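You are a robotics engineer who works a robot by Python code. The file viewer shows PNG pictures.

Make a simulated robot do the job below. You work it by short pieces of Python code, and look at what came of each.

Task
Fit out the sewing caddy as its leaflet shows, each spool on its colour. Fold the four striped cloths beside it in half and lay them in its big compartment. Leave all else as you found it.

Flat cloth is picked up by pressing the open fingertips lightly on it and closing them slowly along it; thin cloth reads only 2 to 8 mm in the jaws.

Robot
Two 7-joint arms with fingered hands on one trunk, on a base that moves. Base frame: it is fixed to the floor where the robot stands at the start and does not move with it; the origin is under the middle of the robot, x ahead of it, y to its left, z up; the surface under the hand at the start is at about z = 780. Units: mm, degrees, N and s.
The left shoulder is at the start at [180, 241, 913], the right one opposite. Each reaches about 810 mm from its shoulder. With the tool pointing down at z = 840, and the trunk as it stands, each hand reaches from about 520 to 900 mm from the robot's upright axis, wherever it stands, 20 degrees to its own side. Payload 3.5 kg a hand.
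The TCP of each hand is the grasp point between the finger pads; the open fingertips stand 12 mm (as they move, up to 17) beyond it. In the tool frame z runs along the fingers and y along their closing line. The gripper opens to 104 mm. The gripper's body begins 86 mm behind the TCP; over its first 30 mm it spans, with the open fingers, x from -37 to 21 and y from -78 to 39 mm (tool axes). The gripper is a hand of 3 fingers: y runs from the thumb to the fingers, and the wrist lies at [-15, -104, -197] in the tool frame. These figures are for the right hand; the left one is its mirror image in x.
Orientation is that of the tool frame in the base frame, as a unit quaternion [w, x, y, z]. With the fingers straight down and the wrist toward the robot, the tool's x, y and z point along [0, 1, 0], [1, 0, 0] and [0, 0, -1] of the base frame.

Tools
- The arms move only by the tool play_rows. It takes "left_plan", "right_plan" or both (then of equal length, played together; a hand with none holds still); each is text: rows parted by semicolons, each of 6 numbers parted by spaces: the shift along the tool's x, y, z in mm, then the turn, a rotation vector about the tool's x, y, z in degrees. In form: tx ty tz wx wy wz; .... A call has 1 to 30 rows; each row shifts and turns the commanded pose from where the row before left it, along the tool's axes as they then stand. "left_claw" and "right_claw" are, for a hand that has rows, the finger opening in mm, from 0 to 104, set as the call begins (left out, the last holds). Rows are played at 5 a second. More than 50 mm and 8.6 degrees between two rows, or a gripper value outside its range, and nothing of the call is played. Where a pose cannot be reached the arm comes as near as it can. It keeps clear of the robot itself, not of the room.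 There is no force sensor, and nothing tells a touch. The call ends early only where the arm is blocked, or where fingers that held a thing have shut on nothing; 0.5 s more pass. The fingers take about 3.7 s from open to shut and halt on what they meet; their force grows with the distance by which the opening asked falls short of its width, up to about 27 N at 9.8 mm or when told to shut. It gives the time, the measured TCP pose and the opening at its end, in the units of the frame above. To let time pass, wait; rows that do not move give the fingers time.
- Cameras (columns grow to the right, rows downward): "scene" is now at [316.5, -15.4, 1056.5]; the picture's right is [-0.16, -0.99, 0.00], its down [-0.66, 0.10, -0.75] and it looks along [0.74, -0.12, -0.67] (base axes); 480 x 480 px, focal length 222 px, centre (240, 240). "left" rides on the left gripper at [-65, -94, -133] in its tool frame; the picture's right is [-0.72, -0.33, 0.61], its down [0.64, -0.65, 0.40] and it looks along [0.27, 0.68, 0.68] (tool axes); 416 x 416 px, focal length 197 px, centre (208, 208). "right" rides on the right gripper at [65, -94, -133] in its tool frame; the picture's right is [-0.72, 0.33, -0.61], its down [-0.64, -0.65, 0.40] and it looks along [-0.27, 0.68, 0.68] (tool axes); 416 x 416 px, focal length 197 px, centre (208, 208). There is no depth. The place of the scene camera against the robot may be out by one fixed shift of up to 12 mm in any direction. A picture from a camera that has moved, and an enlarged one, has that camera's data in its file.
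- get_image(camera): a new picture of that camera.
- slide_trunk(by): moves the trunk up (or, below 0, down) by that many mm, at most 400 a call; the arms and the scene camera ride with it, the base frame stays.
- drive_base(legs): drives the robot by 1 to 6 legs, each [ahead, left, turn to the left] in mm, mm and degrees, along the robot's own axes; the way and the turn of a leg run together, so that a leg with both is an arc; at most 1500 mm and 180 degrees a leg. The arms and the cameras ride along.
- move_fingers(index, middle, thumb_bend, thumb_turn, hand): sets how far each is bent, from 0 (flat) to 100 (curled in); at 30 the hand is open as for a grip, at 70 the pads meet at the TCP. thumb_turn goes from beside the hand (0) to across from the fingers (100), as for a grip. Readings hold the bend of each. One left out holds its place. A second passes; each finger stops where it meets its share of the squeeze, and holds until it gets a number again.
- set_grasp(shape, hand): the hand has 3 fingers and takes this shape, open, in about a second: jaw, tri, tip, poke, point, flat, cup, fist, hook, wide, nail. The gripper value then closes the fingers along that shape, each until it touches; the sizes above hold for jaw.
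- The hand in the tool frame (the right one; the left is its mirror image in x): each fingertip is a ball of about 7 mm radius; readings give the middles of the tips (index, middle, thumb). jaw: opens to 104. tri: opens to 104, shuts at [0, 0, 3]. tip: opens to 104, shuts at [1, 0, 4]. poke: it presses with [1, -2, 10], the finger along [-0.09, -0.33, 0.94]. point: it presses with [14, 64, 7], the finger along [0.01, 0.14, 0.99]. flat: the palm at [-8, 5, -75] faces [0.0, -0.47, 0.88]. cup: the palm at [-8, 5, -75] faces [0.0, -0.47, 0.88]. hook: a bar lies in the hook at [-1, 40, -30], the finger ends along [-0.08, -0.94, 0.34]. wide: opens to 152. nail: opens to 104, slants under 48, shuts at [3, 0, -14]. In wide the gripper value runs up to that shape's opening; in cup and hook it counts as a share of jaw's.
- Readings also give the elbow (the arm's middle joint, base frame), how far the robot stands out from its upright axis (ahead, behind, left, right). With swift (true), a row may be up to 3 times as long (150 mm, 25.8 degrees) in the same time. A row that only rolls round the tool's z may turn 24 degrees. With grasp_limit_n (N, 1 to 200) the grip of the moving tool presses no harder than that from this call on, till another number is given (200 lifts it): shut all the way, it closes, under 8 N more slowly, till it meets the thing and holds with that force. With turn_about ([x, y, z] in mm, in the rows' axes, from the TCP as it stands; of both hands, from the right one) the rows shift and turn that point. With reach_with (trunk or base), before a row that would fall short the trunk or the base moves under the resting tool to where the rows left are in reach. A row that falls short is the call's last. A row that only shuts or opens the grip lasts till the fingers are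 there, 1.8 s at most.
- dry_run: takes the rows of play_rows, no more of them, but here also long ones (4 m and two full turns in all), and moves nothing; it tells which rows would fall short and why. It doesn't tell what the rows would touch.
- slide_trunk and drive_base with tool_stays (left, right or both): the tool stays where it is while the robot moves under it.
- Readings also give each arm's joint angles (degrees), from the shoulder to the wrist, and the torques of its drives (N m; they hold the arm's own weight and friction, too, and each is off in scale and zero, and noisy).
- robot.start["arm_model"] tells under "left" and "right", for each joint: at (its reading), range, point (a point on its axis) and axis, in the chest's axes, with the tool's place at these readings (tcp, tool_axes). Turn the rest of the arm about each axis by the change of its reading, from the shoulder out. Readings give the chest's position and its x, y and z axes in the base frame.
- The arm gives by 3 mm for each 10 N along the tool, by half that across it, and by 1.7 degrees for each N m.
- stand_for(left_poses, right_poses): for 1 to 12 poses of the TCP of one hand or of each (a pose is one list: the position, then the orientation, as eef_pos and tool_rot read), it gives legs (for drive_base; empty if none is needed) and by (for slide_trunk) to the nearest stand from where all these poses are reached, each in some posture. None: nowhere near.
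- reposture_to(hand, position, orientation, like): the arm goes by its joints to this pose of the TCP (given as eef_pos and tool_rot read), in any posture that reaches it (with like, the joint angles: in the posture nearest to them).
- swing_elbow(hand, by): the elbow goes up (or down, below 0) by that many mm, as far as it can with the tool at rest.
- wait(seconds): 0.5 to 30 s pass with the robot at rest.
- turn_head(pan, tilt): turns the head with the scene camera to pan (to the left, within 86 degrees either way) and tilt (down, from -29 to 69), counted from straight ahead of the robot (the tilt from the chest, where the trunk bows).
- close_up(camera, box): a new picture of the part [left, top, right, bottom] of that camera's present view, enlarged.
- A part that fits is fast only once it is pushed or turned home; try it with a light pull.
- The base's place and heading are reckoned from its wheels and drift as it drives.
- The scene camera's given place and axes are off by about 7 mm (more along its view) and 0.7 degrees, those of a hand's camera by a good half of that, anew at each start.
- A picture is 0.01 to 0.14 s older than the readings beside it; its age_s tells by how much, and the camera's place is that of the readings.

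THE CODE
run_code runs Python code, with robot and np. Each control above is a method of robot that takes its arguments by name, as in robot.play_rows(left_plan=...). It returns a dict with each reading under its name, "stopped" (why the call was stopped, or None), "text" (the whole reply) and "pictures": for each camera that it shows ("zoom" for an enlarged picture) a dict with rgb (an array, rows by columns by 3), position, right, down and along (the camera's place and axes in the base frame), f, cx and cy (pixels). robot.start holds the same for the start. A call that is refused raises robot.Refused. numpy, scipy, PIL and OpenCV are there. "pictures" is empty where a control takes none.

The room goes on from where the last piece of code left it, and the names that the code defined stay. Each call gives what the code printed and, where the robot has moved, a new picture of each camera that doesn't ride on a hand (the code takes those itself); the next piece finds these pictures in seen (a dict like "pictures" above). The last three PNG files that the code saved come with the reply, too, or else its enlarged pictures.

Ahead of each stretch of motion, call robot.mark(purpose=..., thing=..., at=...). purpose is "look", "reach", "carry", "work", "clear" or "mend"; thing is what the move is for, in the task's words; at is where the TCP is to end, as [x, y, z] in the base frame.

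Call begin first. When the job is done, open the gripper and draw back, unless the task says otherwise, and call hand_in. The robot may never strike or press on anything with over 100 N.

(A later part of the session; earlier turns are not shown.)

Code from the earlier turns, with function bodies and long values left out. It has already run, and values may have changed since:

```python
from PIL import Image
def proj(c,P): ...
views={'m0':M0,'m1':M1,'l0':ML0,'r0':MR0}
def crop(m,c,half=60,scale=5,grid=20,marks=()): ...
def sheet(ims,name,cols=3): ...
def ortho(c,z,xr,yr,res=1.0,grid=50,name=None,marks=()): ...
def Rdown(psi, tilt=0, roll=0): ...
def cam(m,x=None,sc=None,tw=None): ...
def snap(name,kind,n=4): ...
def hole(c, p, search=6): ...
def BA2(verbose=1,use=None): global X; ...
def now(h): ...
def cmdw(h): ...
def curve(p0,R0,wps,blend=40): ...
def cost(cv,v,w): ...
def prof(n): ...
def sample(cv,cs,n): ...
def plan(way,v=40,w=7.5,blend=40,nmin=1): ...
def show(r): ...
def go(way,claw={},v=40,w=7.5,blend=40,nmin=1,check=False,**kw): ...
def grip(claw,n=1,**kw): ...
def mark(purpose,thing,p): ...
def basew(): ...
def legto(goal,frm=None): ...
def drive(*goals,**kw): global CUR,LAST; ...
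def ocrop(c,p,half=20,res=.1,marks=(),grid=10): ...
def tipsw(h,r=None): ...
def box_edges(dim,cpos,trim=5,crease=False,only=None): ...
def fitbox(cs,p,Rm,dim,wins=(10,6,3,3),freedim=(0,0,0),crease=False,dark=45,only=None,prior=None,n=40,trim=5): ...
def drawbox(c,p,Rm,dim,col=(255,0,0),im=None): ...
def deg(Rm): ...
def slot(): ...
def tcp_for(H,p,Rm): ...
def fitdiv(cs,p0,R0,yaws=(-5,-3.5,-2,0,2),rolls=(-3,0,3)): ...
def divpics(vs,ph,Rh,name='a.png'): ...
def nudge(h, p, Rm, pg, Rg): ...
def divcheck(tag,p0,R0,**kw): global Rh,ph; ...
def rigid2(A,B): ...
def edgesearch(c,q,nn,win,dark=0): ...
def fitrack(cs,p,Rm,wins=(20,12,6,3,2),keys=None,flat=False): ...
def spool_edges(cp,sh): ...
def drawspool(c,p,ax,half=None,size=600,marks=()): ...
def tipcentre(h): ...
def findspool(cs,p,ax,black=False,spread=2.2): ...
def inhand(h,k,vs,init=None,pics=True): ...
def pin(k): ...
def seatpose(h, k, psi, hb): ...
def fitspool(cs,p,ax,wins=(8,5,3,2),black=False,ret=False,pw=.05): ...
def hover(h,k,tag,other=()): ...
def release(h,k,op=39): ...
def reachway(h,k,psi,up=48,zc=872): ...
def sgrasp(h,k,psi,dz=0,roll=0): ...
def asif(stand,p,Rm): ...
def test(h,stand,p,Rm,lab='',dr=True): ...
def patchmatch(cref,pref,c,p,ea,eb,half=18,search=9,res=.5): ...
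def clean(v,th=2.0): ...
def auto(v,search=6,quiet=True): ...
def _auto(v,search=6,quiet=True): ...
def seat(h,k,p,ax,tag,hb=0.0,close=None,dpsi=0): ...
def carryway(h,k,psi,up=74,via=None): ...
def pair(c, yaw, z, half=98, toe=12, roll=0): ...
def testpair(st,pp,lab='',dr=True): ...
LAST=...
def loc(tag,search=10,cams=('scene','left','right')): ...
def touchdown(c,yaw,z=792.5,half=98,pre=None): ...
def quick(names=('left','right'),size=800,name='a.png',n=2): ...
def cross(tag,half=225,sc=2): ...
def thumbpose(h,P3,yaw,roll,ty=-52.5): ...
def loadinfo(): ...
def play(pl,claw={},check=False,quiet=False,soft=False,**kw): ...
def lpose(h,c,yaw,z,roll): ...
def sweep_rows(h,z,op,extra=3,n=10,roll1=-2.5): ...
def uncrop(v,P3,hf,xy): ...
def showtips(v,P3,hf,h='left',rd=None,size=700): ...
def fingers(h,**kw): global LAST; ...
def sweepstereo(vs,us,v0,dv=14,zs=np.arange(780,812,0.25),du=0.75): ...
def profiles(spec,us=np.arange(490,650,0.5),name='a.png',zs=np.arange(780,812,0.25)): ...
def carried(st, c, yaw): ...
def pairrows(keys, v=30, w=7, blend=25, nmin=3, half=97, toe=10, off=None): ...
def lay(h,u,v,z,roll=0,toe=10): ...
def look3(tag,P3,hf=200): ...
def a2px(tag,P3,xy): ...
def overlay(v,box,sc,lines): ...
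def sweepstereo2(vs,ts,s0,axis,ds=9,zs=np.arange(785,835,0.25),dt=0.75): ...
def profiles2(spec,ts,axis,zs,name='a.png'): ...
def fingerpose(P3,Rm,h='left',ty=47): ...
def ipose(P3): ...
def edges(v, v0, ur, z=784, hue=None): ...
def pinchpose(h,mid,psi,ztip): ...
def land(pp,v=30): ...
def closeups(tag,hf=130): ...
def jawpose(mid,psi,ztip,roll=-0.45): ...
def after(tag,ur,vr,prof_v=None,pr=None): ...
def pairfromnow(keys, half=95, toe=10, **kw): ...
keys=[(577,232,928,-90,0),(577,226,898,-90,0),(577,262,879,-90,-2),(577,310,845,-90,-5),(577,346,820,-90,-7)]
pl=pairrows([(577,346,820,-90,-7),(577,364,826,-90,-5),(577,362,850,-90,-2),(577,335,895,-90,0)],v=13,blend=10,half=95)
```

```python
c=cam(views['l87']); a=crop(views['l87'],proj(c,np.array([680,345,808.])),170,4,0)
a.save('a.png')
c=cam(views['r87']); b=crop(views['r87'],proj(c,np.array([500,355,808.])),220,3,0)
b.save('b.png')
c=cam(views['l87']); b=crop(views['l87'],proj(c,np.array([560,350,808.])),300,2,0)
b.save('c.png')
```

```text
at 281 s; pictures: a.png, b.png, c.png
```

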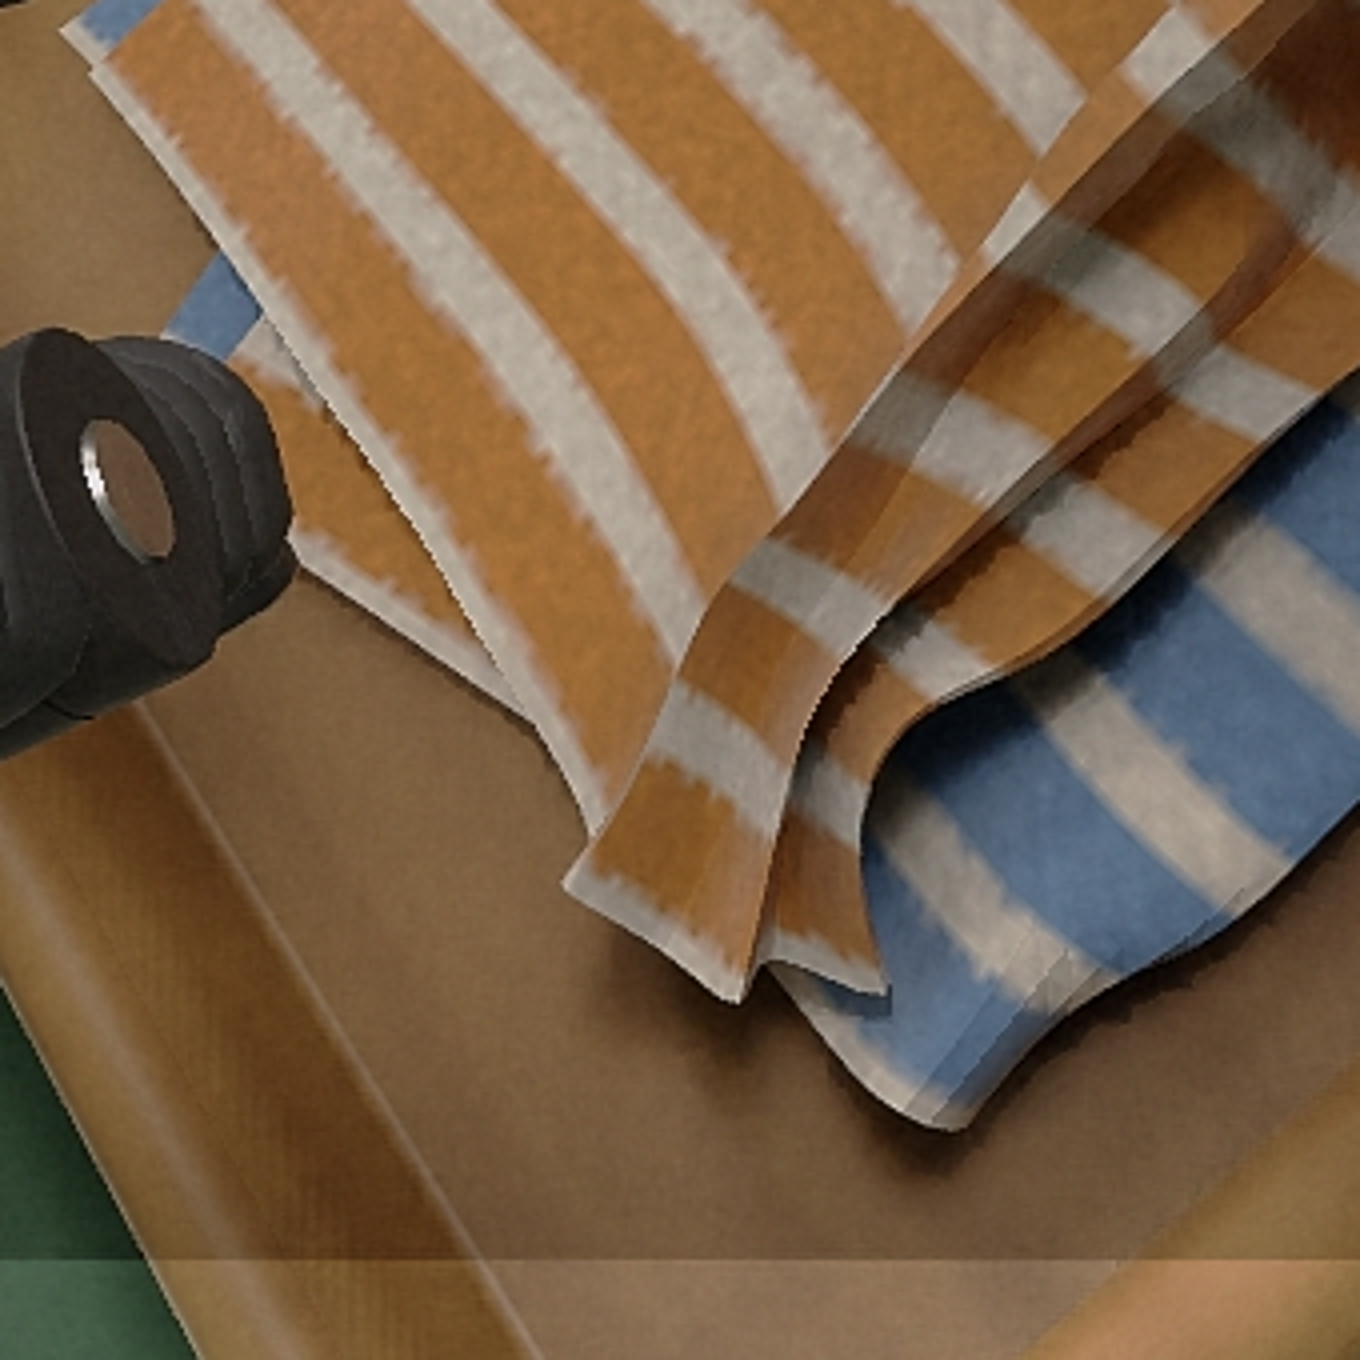

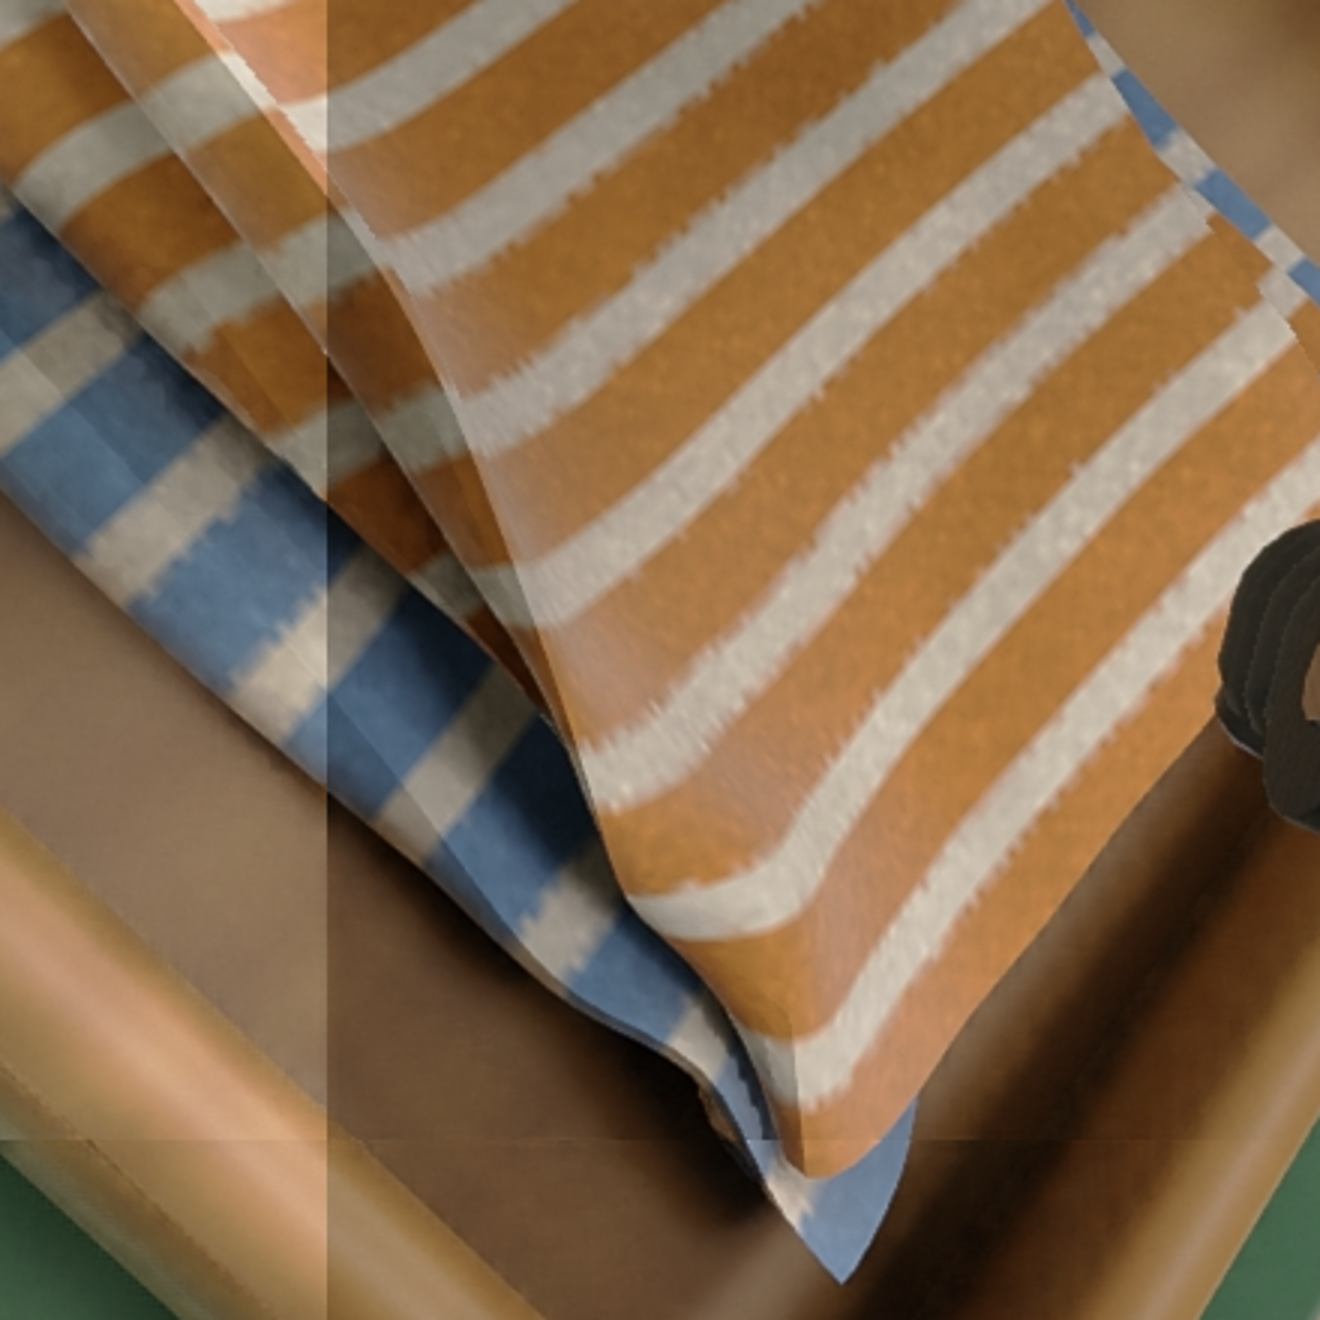

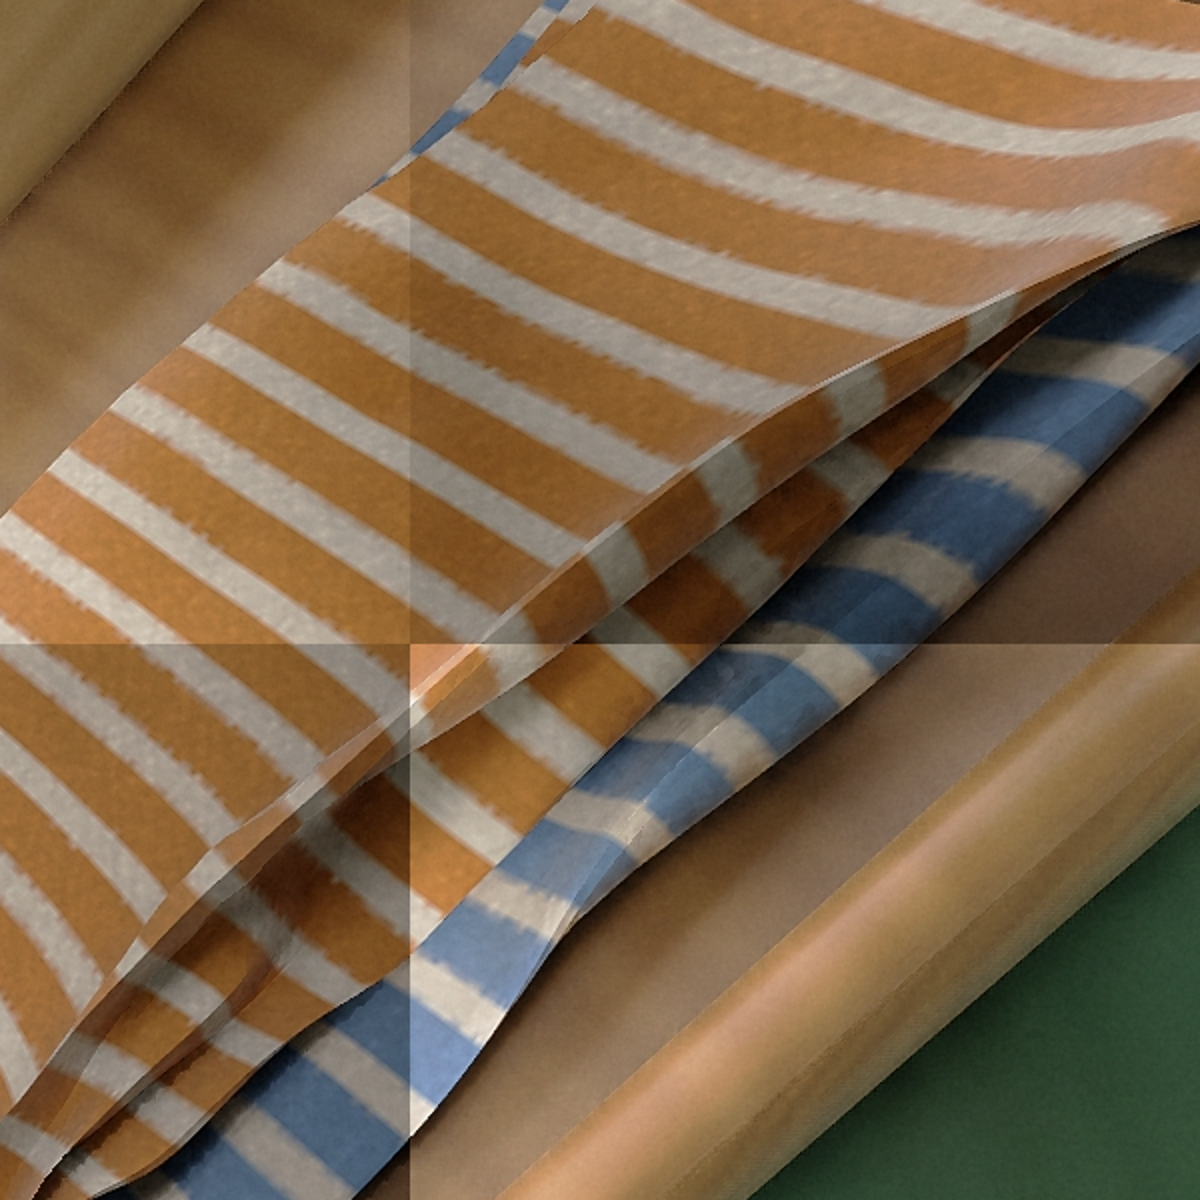

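```python
profiles2([(('l87','r87'),u) for u in (470,520,570,620,670)],np.arange(245,400,0.5),1,np.arange(786,836,0.4),'a.png')
im=Image.open('a.png'); print(im.size)
sheet([ortho(cam(views[v+'87']),800,(420,740),(190,420),0.4,grid=50) for v in'lr'],'b.png',2)
```

```text
(1240, 1250)
at 281 s; pictures: a.png, b.png
```

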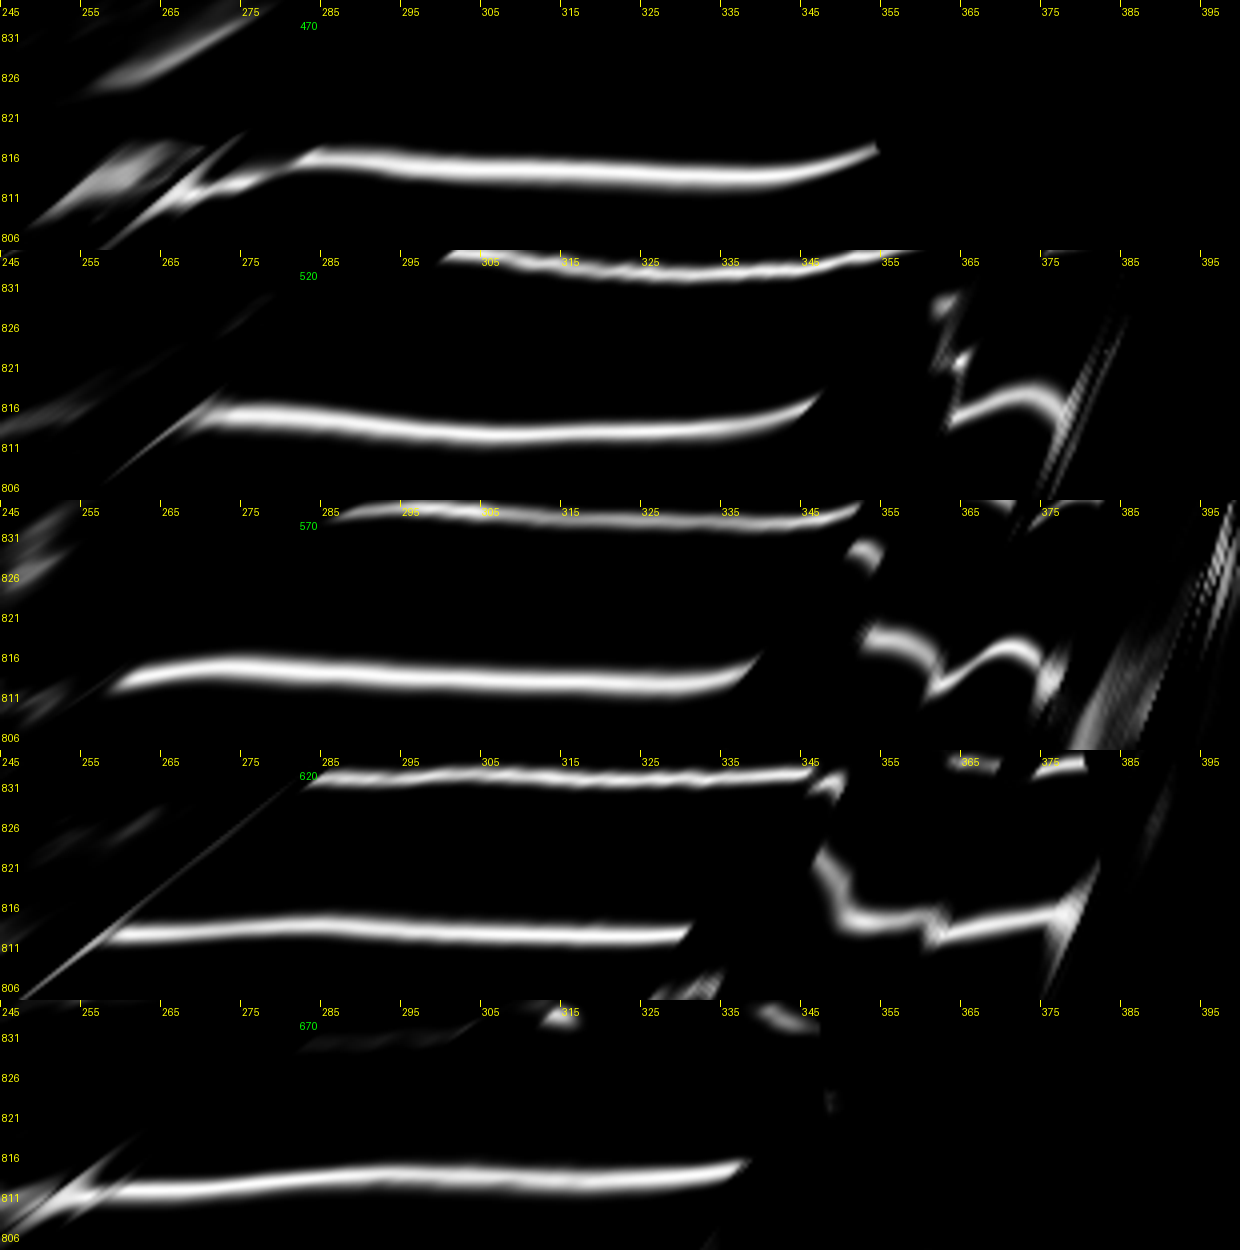

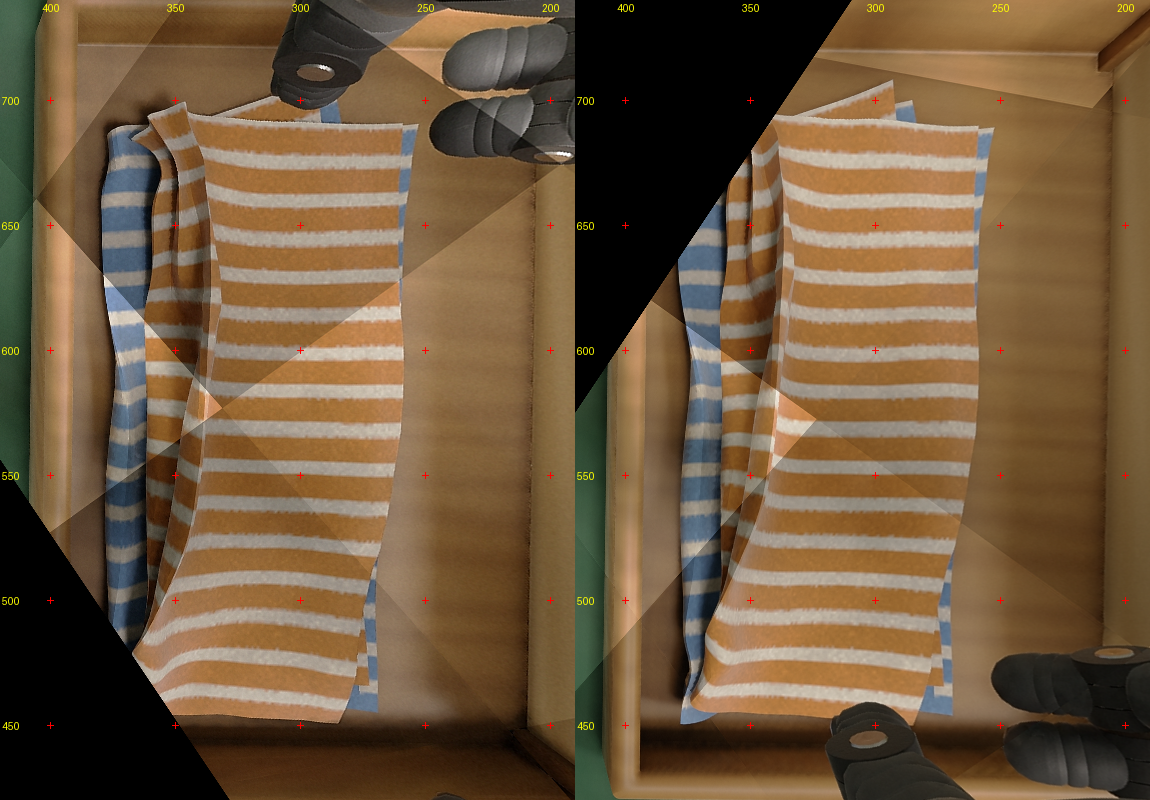

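```python
profiles2([(('l87','r87'),u) for u in (600,630,655,675)],np.arange(300,400,0.5),1,np.arange(792,836,0.25),'a.png')
for v in 'lr': print(cam(views[v+'87'])['position'])
sheet([ortho(cam(views[v+'87']),z,(560,720),(300,400),0.25,grid=20) for z in (815,825) for v in'lr'],'b.png',4)
```

```text
[ 622.4  444.9 1034.5]
[ 527.8  432.8 1024.4]
at 281 s; pictures: a.png, b.png
```

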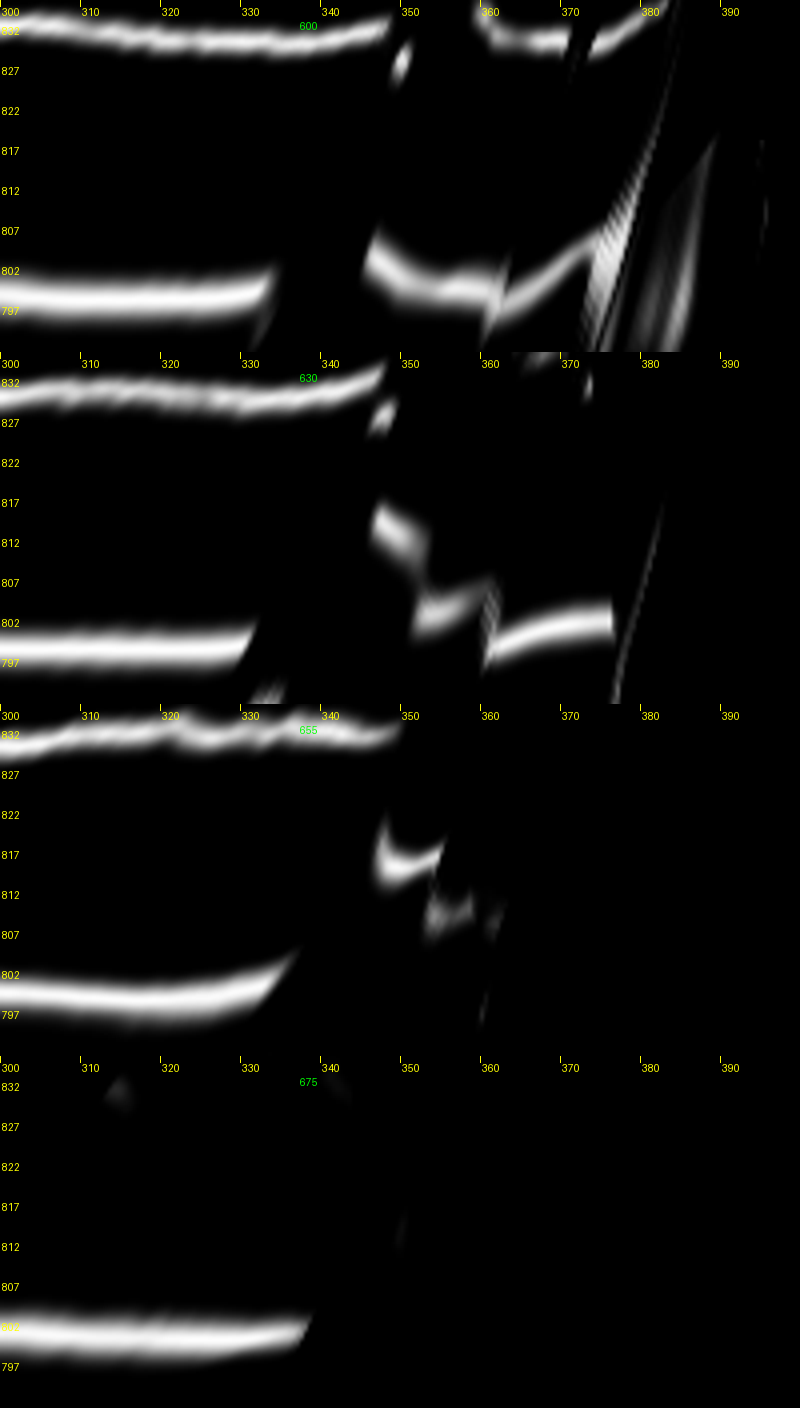

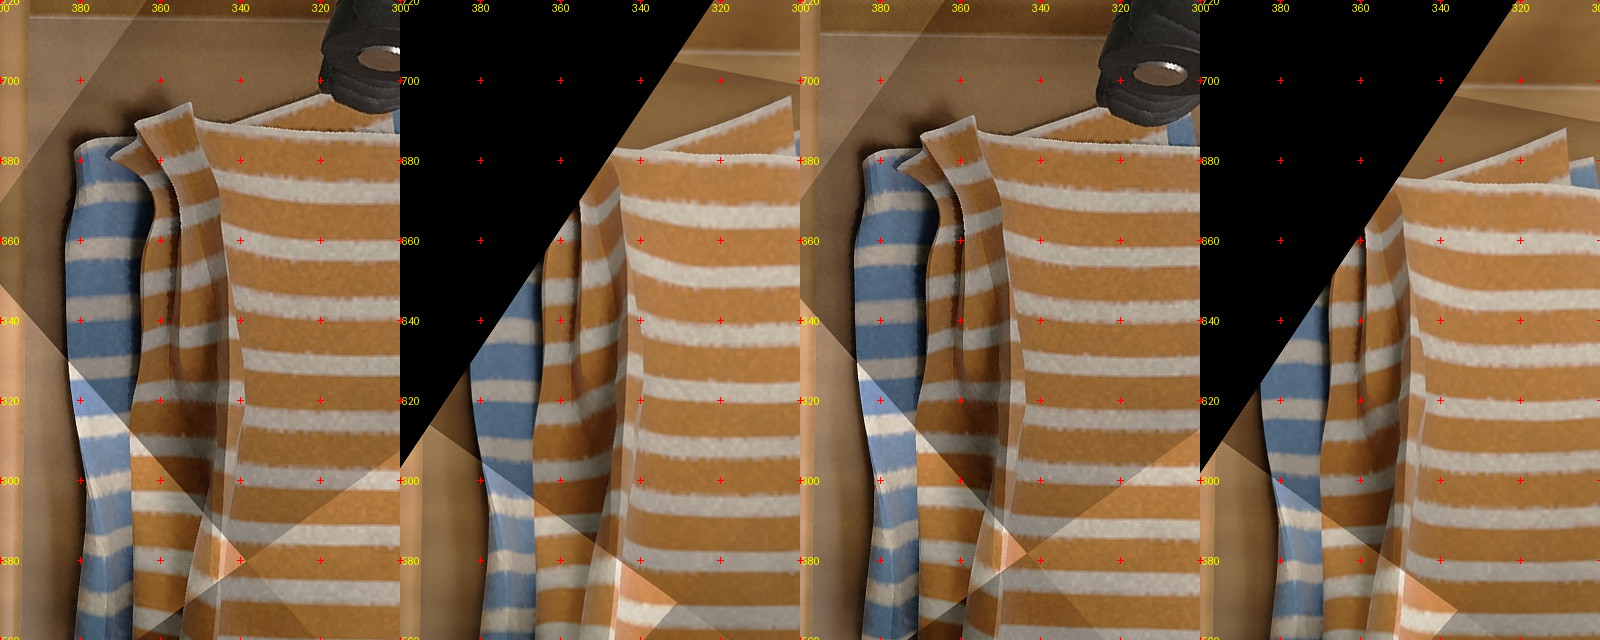

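```python
Rm=Rdown(-97,0,0)
pA=np.array([632,342.5,819.5])
pl=plan({'left':[(pA+[0,0,30],Rm),(pA,Rm)]},v=25,blend=15)
print(len(pl['left']), play(pl,check=True))
pl2={'left':pl['left']+[(pA+[2,15,1],Rm),(pA+[3,31,1],Rm)]}
print(play(pl2,check=True))
print(LAST['left_fingertips'],LAST['left_bend'],LAST['left_opening'],LAST['left_elbow'] if 'left_elbow' in LAST else [k for k in LAST])
```

```text
5 rows: ['every row is in reach']
5 True
7 rows: ['every row is in reach']
True
[[-6.1, 18.9, 4.0], [10.8, 19.3, 4.1], [-0.6, -19.8, 3.3]] [61.0, 61.0, 60.0, 100.0] 26.4 [775.0, 549.0, 1018.0]
at 281 s; pictures: scene
```

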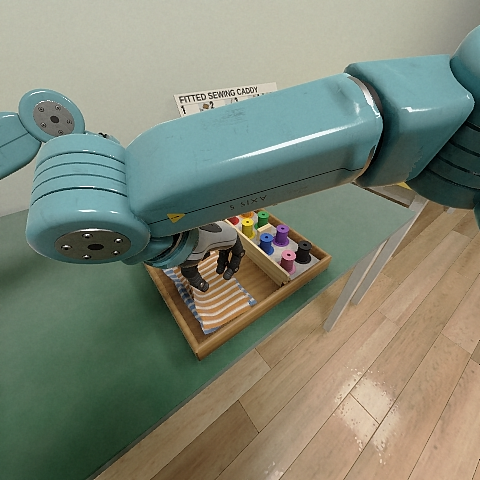

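```python
mark('reach','orange cloth',pA)
play(pl,{'left':33},soft=True)
fingers('left',index=68,middle=68,thumb_bend=74)
print(np.round(tipsw('left'),1))
snap('l88','left'); snap('r88','right')
ims=[]
for v in 'lr':
    c=cam(views[v+'88']); ims.append(crop(views[v+'88'],np.clip(proj(c,tipsw('left').mean(0)),250,1664-250),250,1,0).resize((800,800),Image.BICUBIC))
sheet(ims,'a.png',2)
```

```text
t 282.5 stop None
 left [631.7 342.3 818.6] err [-0.3 -0.2 -0.9] [ 0.  -0.2  0.1] open 33.2 q [93, 47, -75, 104, 84, -60, -5]
 right [481.6 334.5 894.6] err [-0.4 -0.5 -0.4] [-0.2 -0.  -0.1] open 26.4 q [127, -7, -96, 99, -93, 109, -37] left joints allow a turn about the tool's z of: [150.0, -50.0]
left t 283.5 None [65.0, 67.0, 74.0, 100.0] [[-6.4, 11.5, 4.3], [10.6, 9.8, 3.5], [-2.8, -3.0, 1.0]] 0.6
[[624.1 331.4 814.8]
 [641.1 331.  815.6]
 [629.4 345.3 818.1]]
at 284 s; pictures: scene, a.png
```

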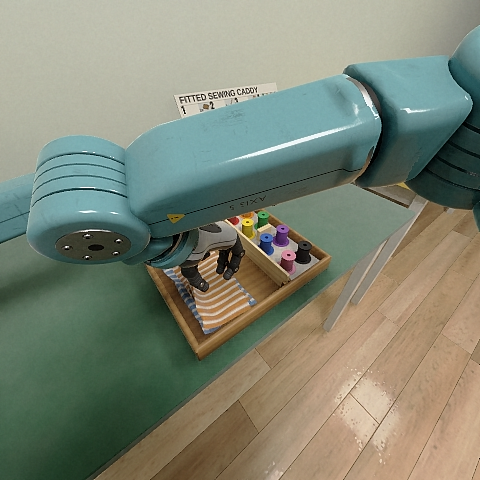

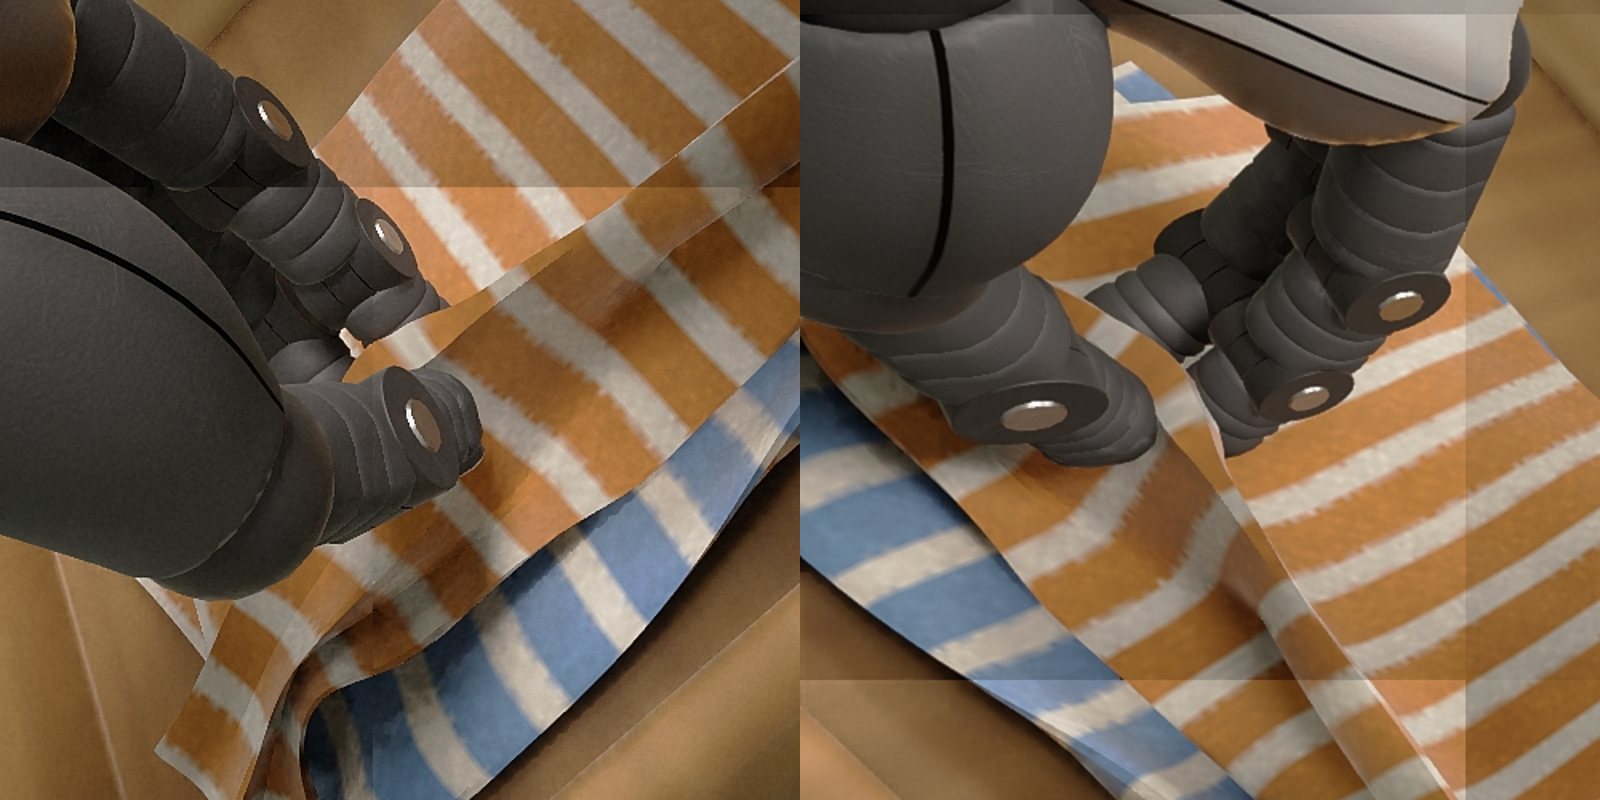

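```python
pB=pA+[7,33,1.5]
mark('work','orange cloth',pB)
pl={'left':[(pA+(pB-pA)*s,Rm) for s in (0.15,0.45,0.78,1.0)]}
play(pl,soft=True)
print(np.round(tipsw('left'),1))
snap('l89','left'); snap('r89','right')
sheet([ortho(cam(views[v+'89']),800,(420,740),(190,420),0.4,grid=50) for v in'lr'],'b.png',2)
ims=[]
for v in 'lr':
    c=cam(views[v+'89']); ims.append(crop(views[v+'89'],np.clip(proj(c,tipsw('left').mean(0)),300,1664-300),300,1,0).resize((800,800),Image.BICUBIC))
sheet(ims,'a.png',2)
```

```text
t 284.8 stop None
 left [638.8 375.6 820.3] err [-0.2  0.1 -0.7] [ 0.  -0.3 -0. ] open 0.3 q [91, 53, -73, 108, 87, -60, -8]
 right [481.5 334.5 894.6] err [-0.5 -0.5 -0.4] [-0.2 -0.  -0.1] open 26.4 q [127, -7, -96, 99, -93, 109, -37] left joints allow a turn about the tool's z of: [160.0, -50.0]
[[631.  365.  816. ]
 [648.1 364.6 816.9]
 [636.4 378.9 819.3]]
at 285 s; pictures: scene, b.png, a.png
```

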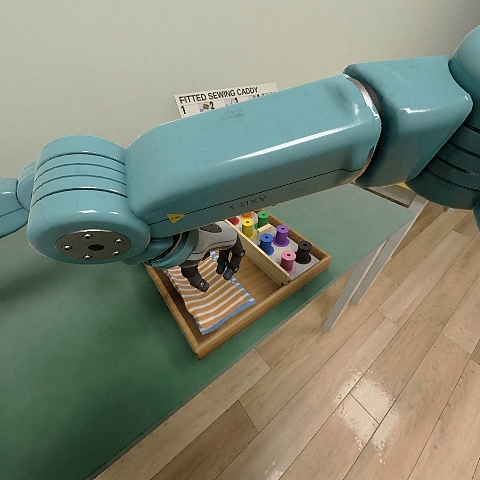

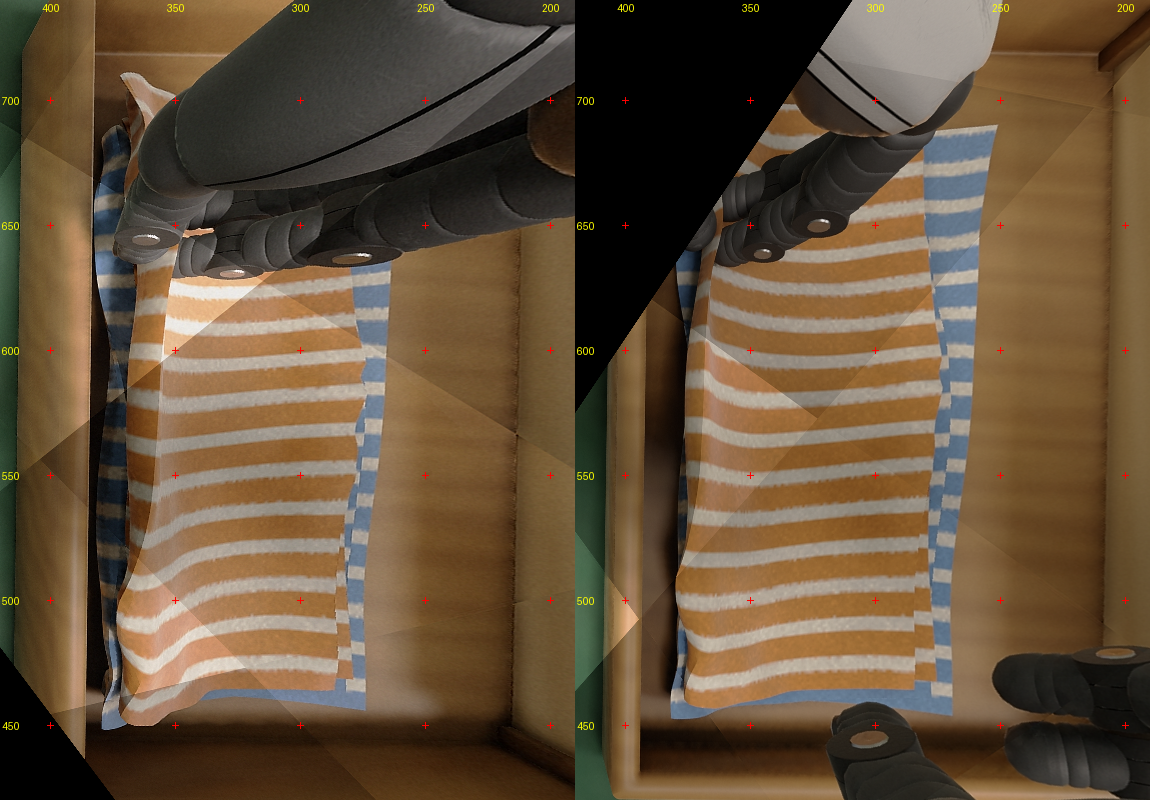

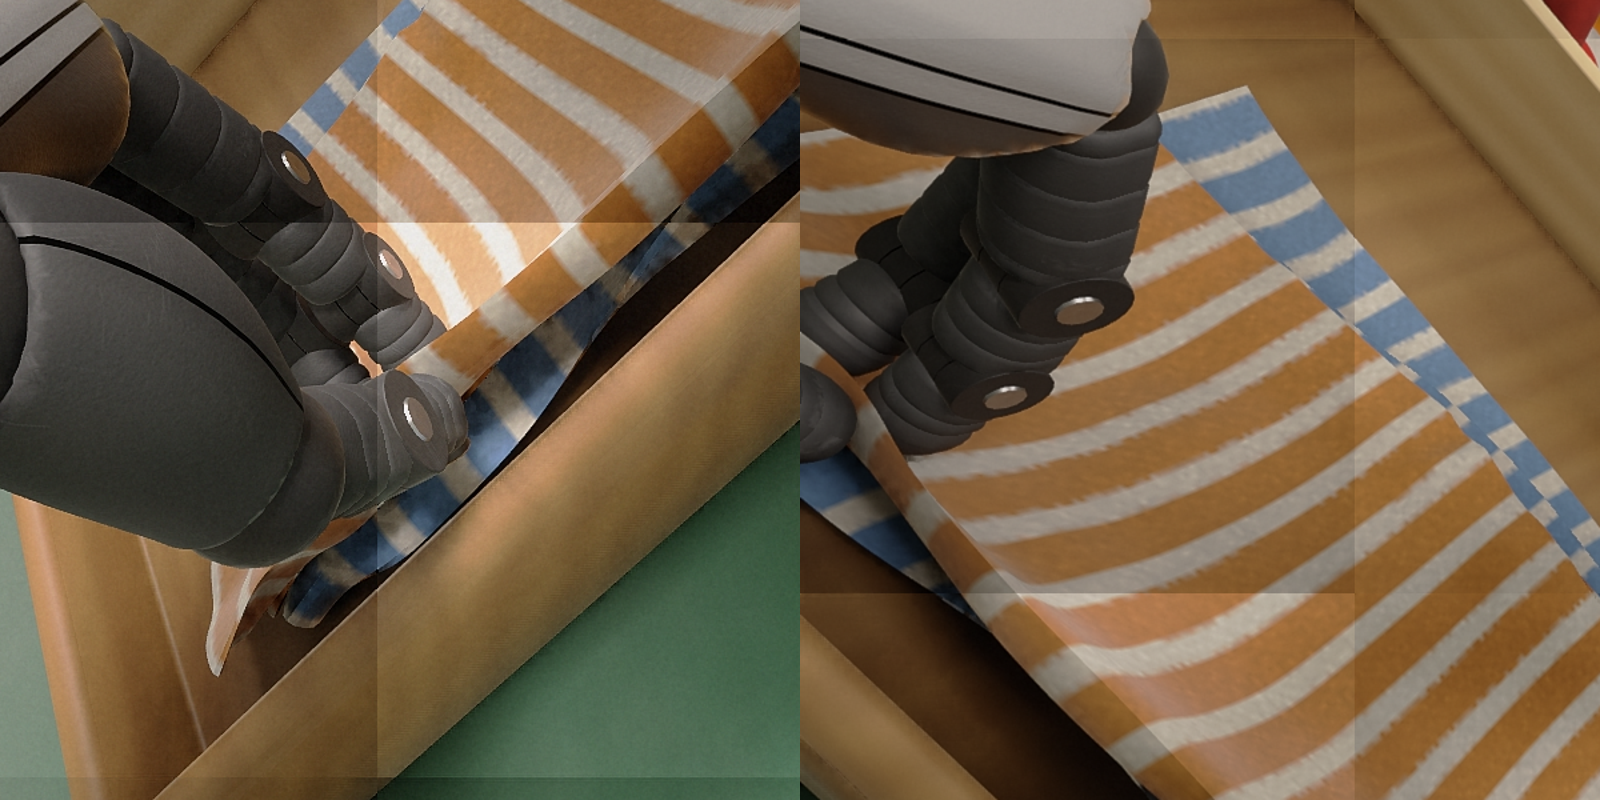

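```python
pC,RC=pair((577,335),-90,895,half=95,toe=10)['left']
mark('clear','orange cloth',pC)
pl={'left':[(pB+[0,-2,0.5],Rm),(pB+[0,-4,2],Rm),(pB+[0,-3,7],Rm),(pB+[0,-1,18],Rm)]}
cv=curve(pB+[0,-1,18],Rm,[(pB+[0,-1,45],Rm),(np.array([672,350,895.]),RC)],20); cs=cost(cv,25,7)
pl['left']+=sample(cv,cs,4)
play(pl,{'left':22},soft=True)
snap('l90','left'); snap('r90','right')
sheet([ortho(cam(views[v+'90']),800,(420,740),(190,420),0.4,grid=50) for v in'lr'],'b.png',2)
profiles2([(('l90','r90'),u) for u in (500,570,630)],np.arange(255,400,0.5),1,np.arange(790,836,0.25),'a.png')
c=cam(views['l90']); crop(views['l90'],proj(c,np.array([640,350,808.])),300,2,0).save('c.png')
```

```text
t 286.8 stop None
 left [671. 350. 895.] err [-1.  0.  0.] [0.1 0.  0. ] open 21.4 q [101, 46, -70, 93, 96, -70, -17]
 right [481.6 334.5 894.6] err [-0.4 -0.5 -0.4] [-0.3 -0.1 -0.1] open 26.4 q [127, -7, -96, 99, -93, 110, -37] left joints allow a turn about the tool's z of: [80.0, -200.0]
at 287 s; pictures: scene, b.png, a.png, c.png
```

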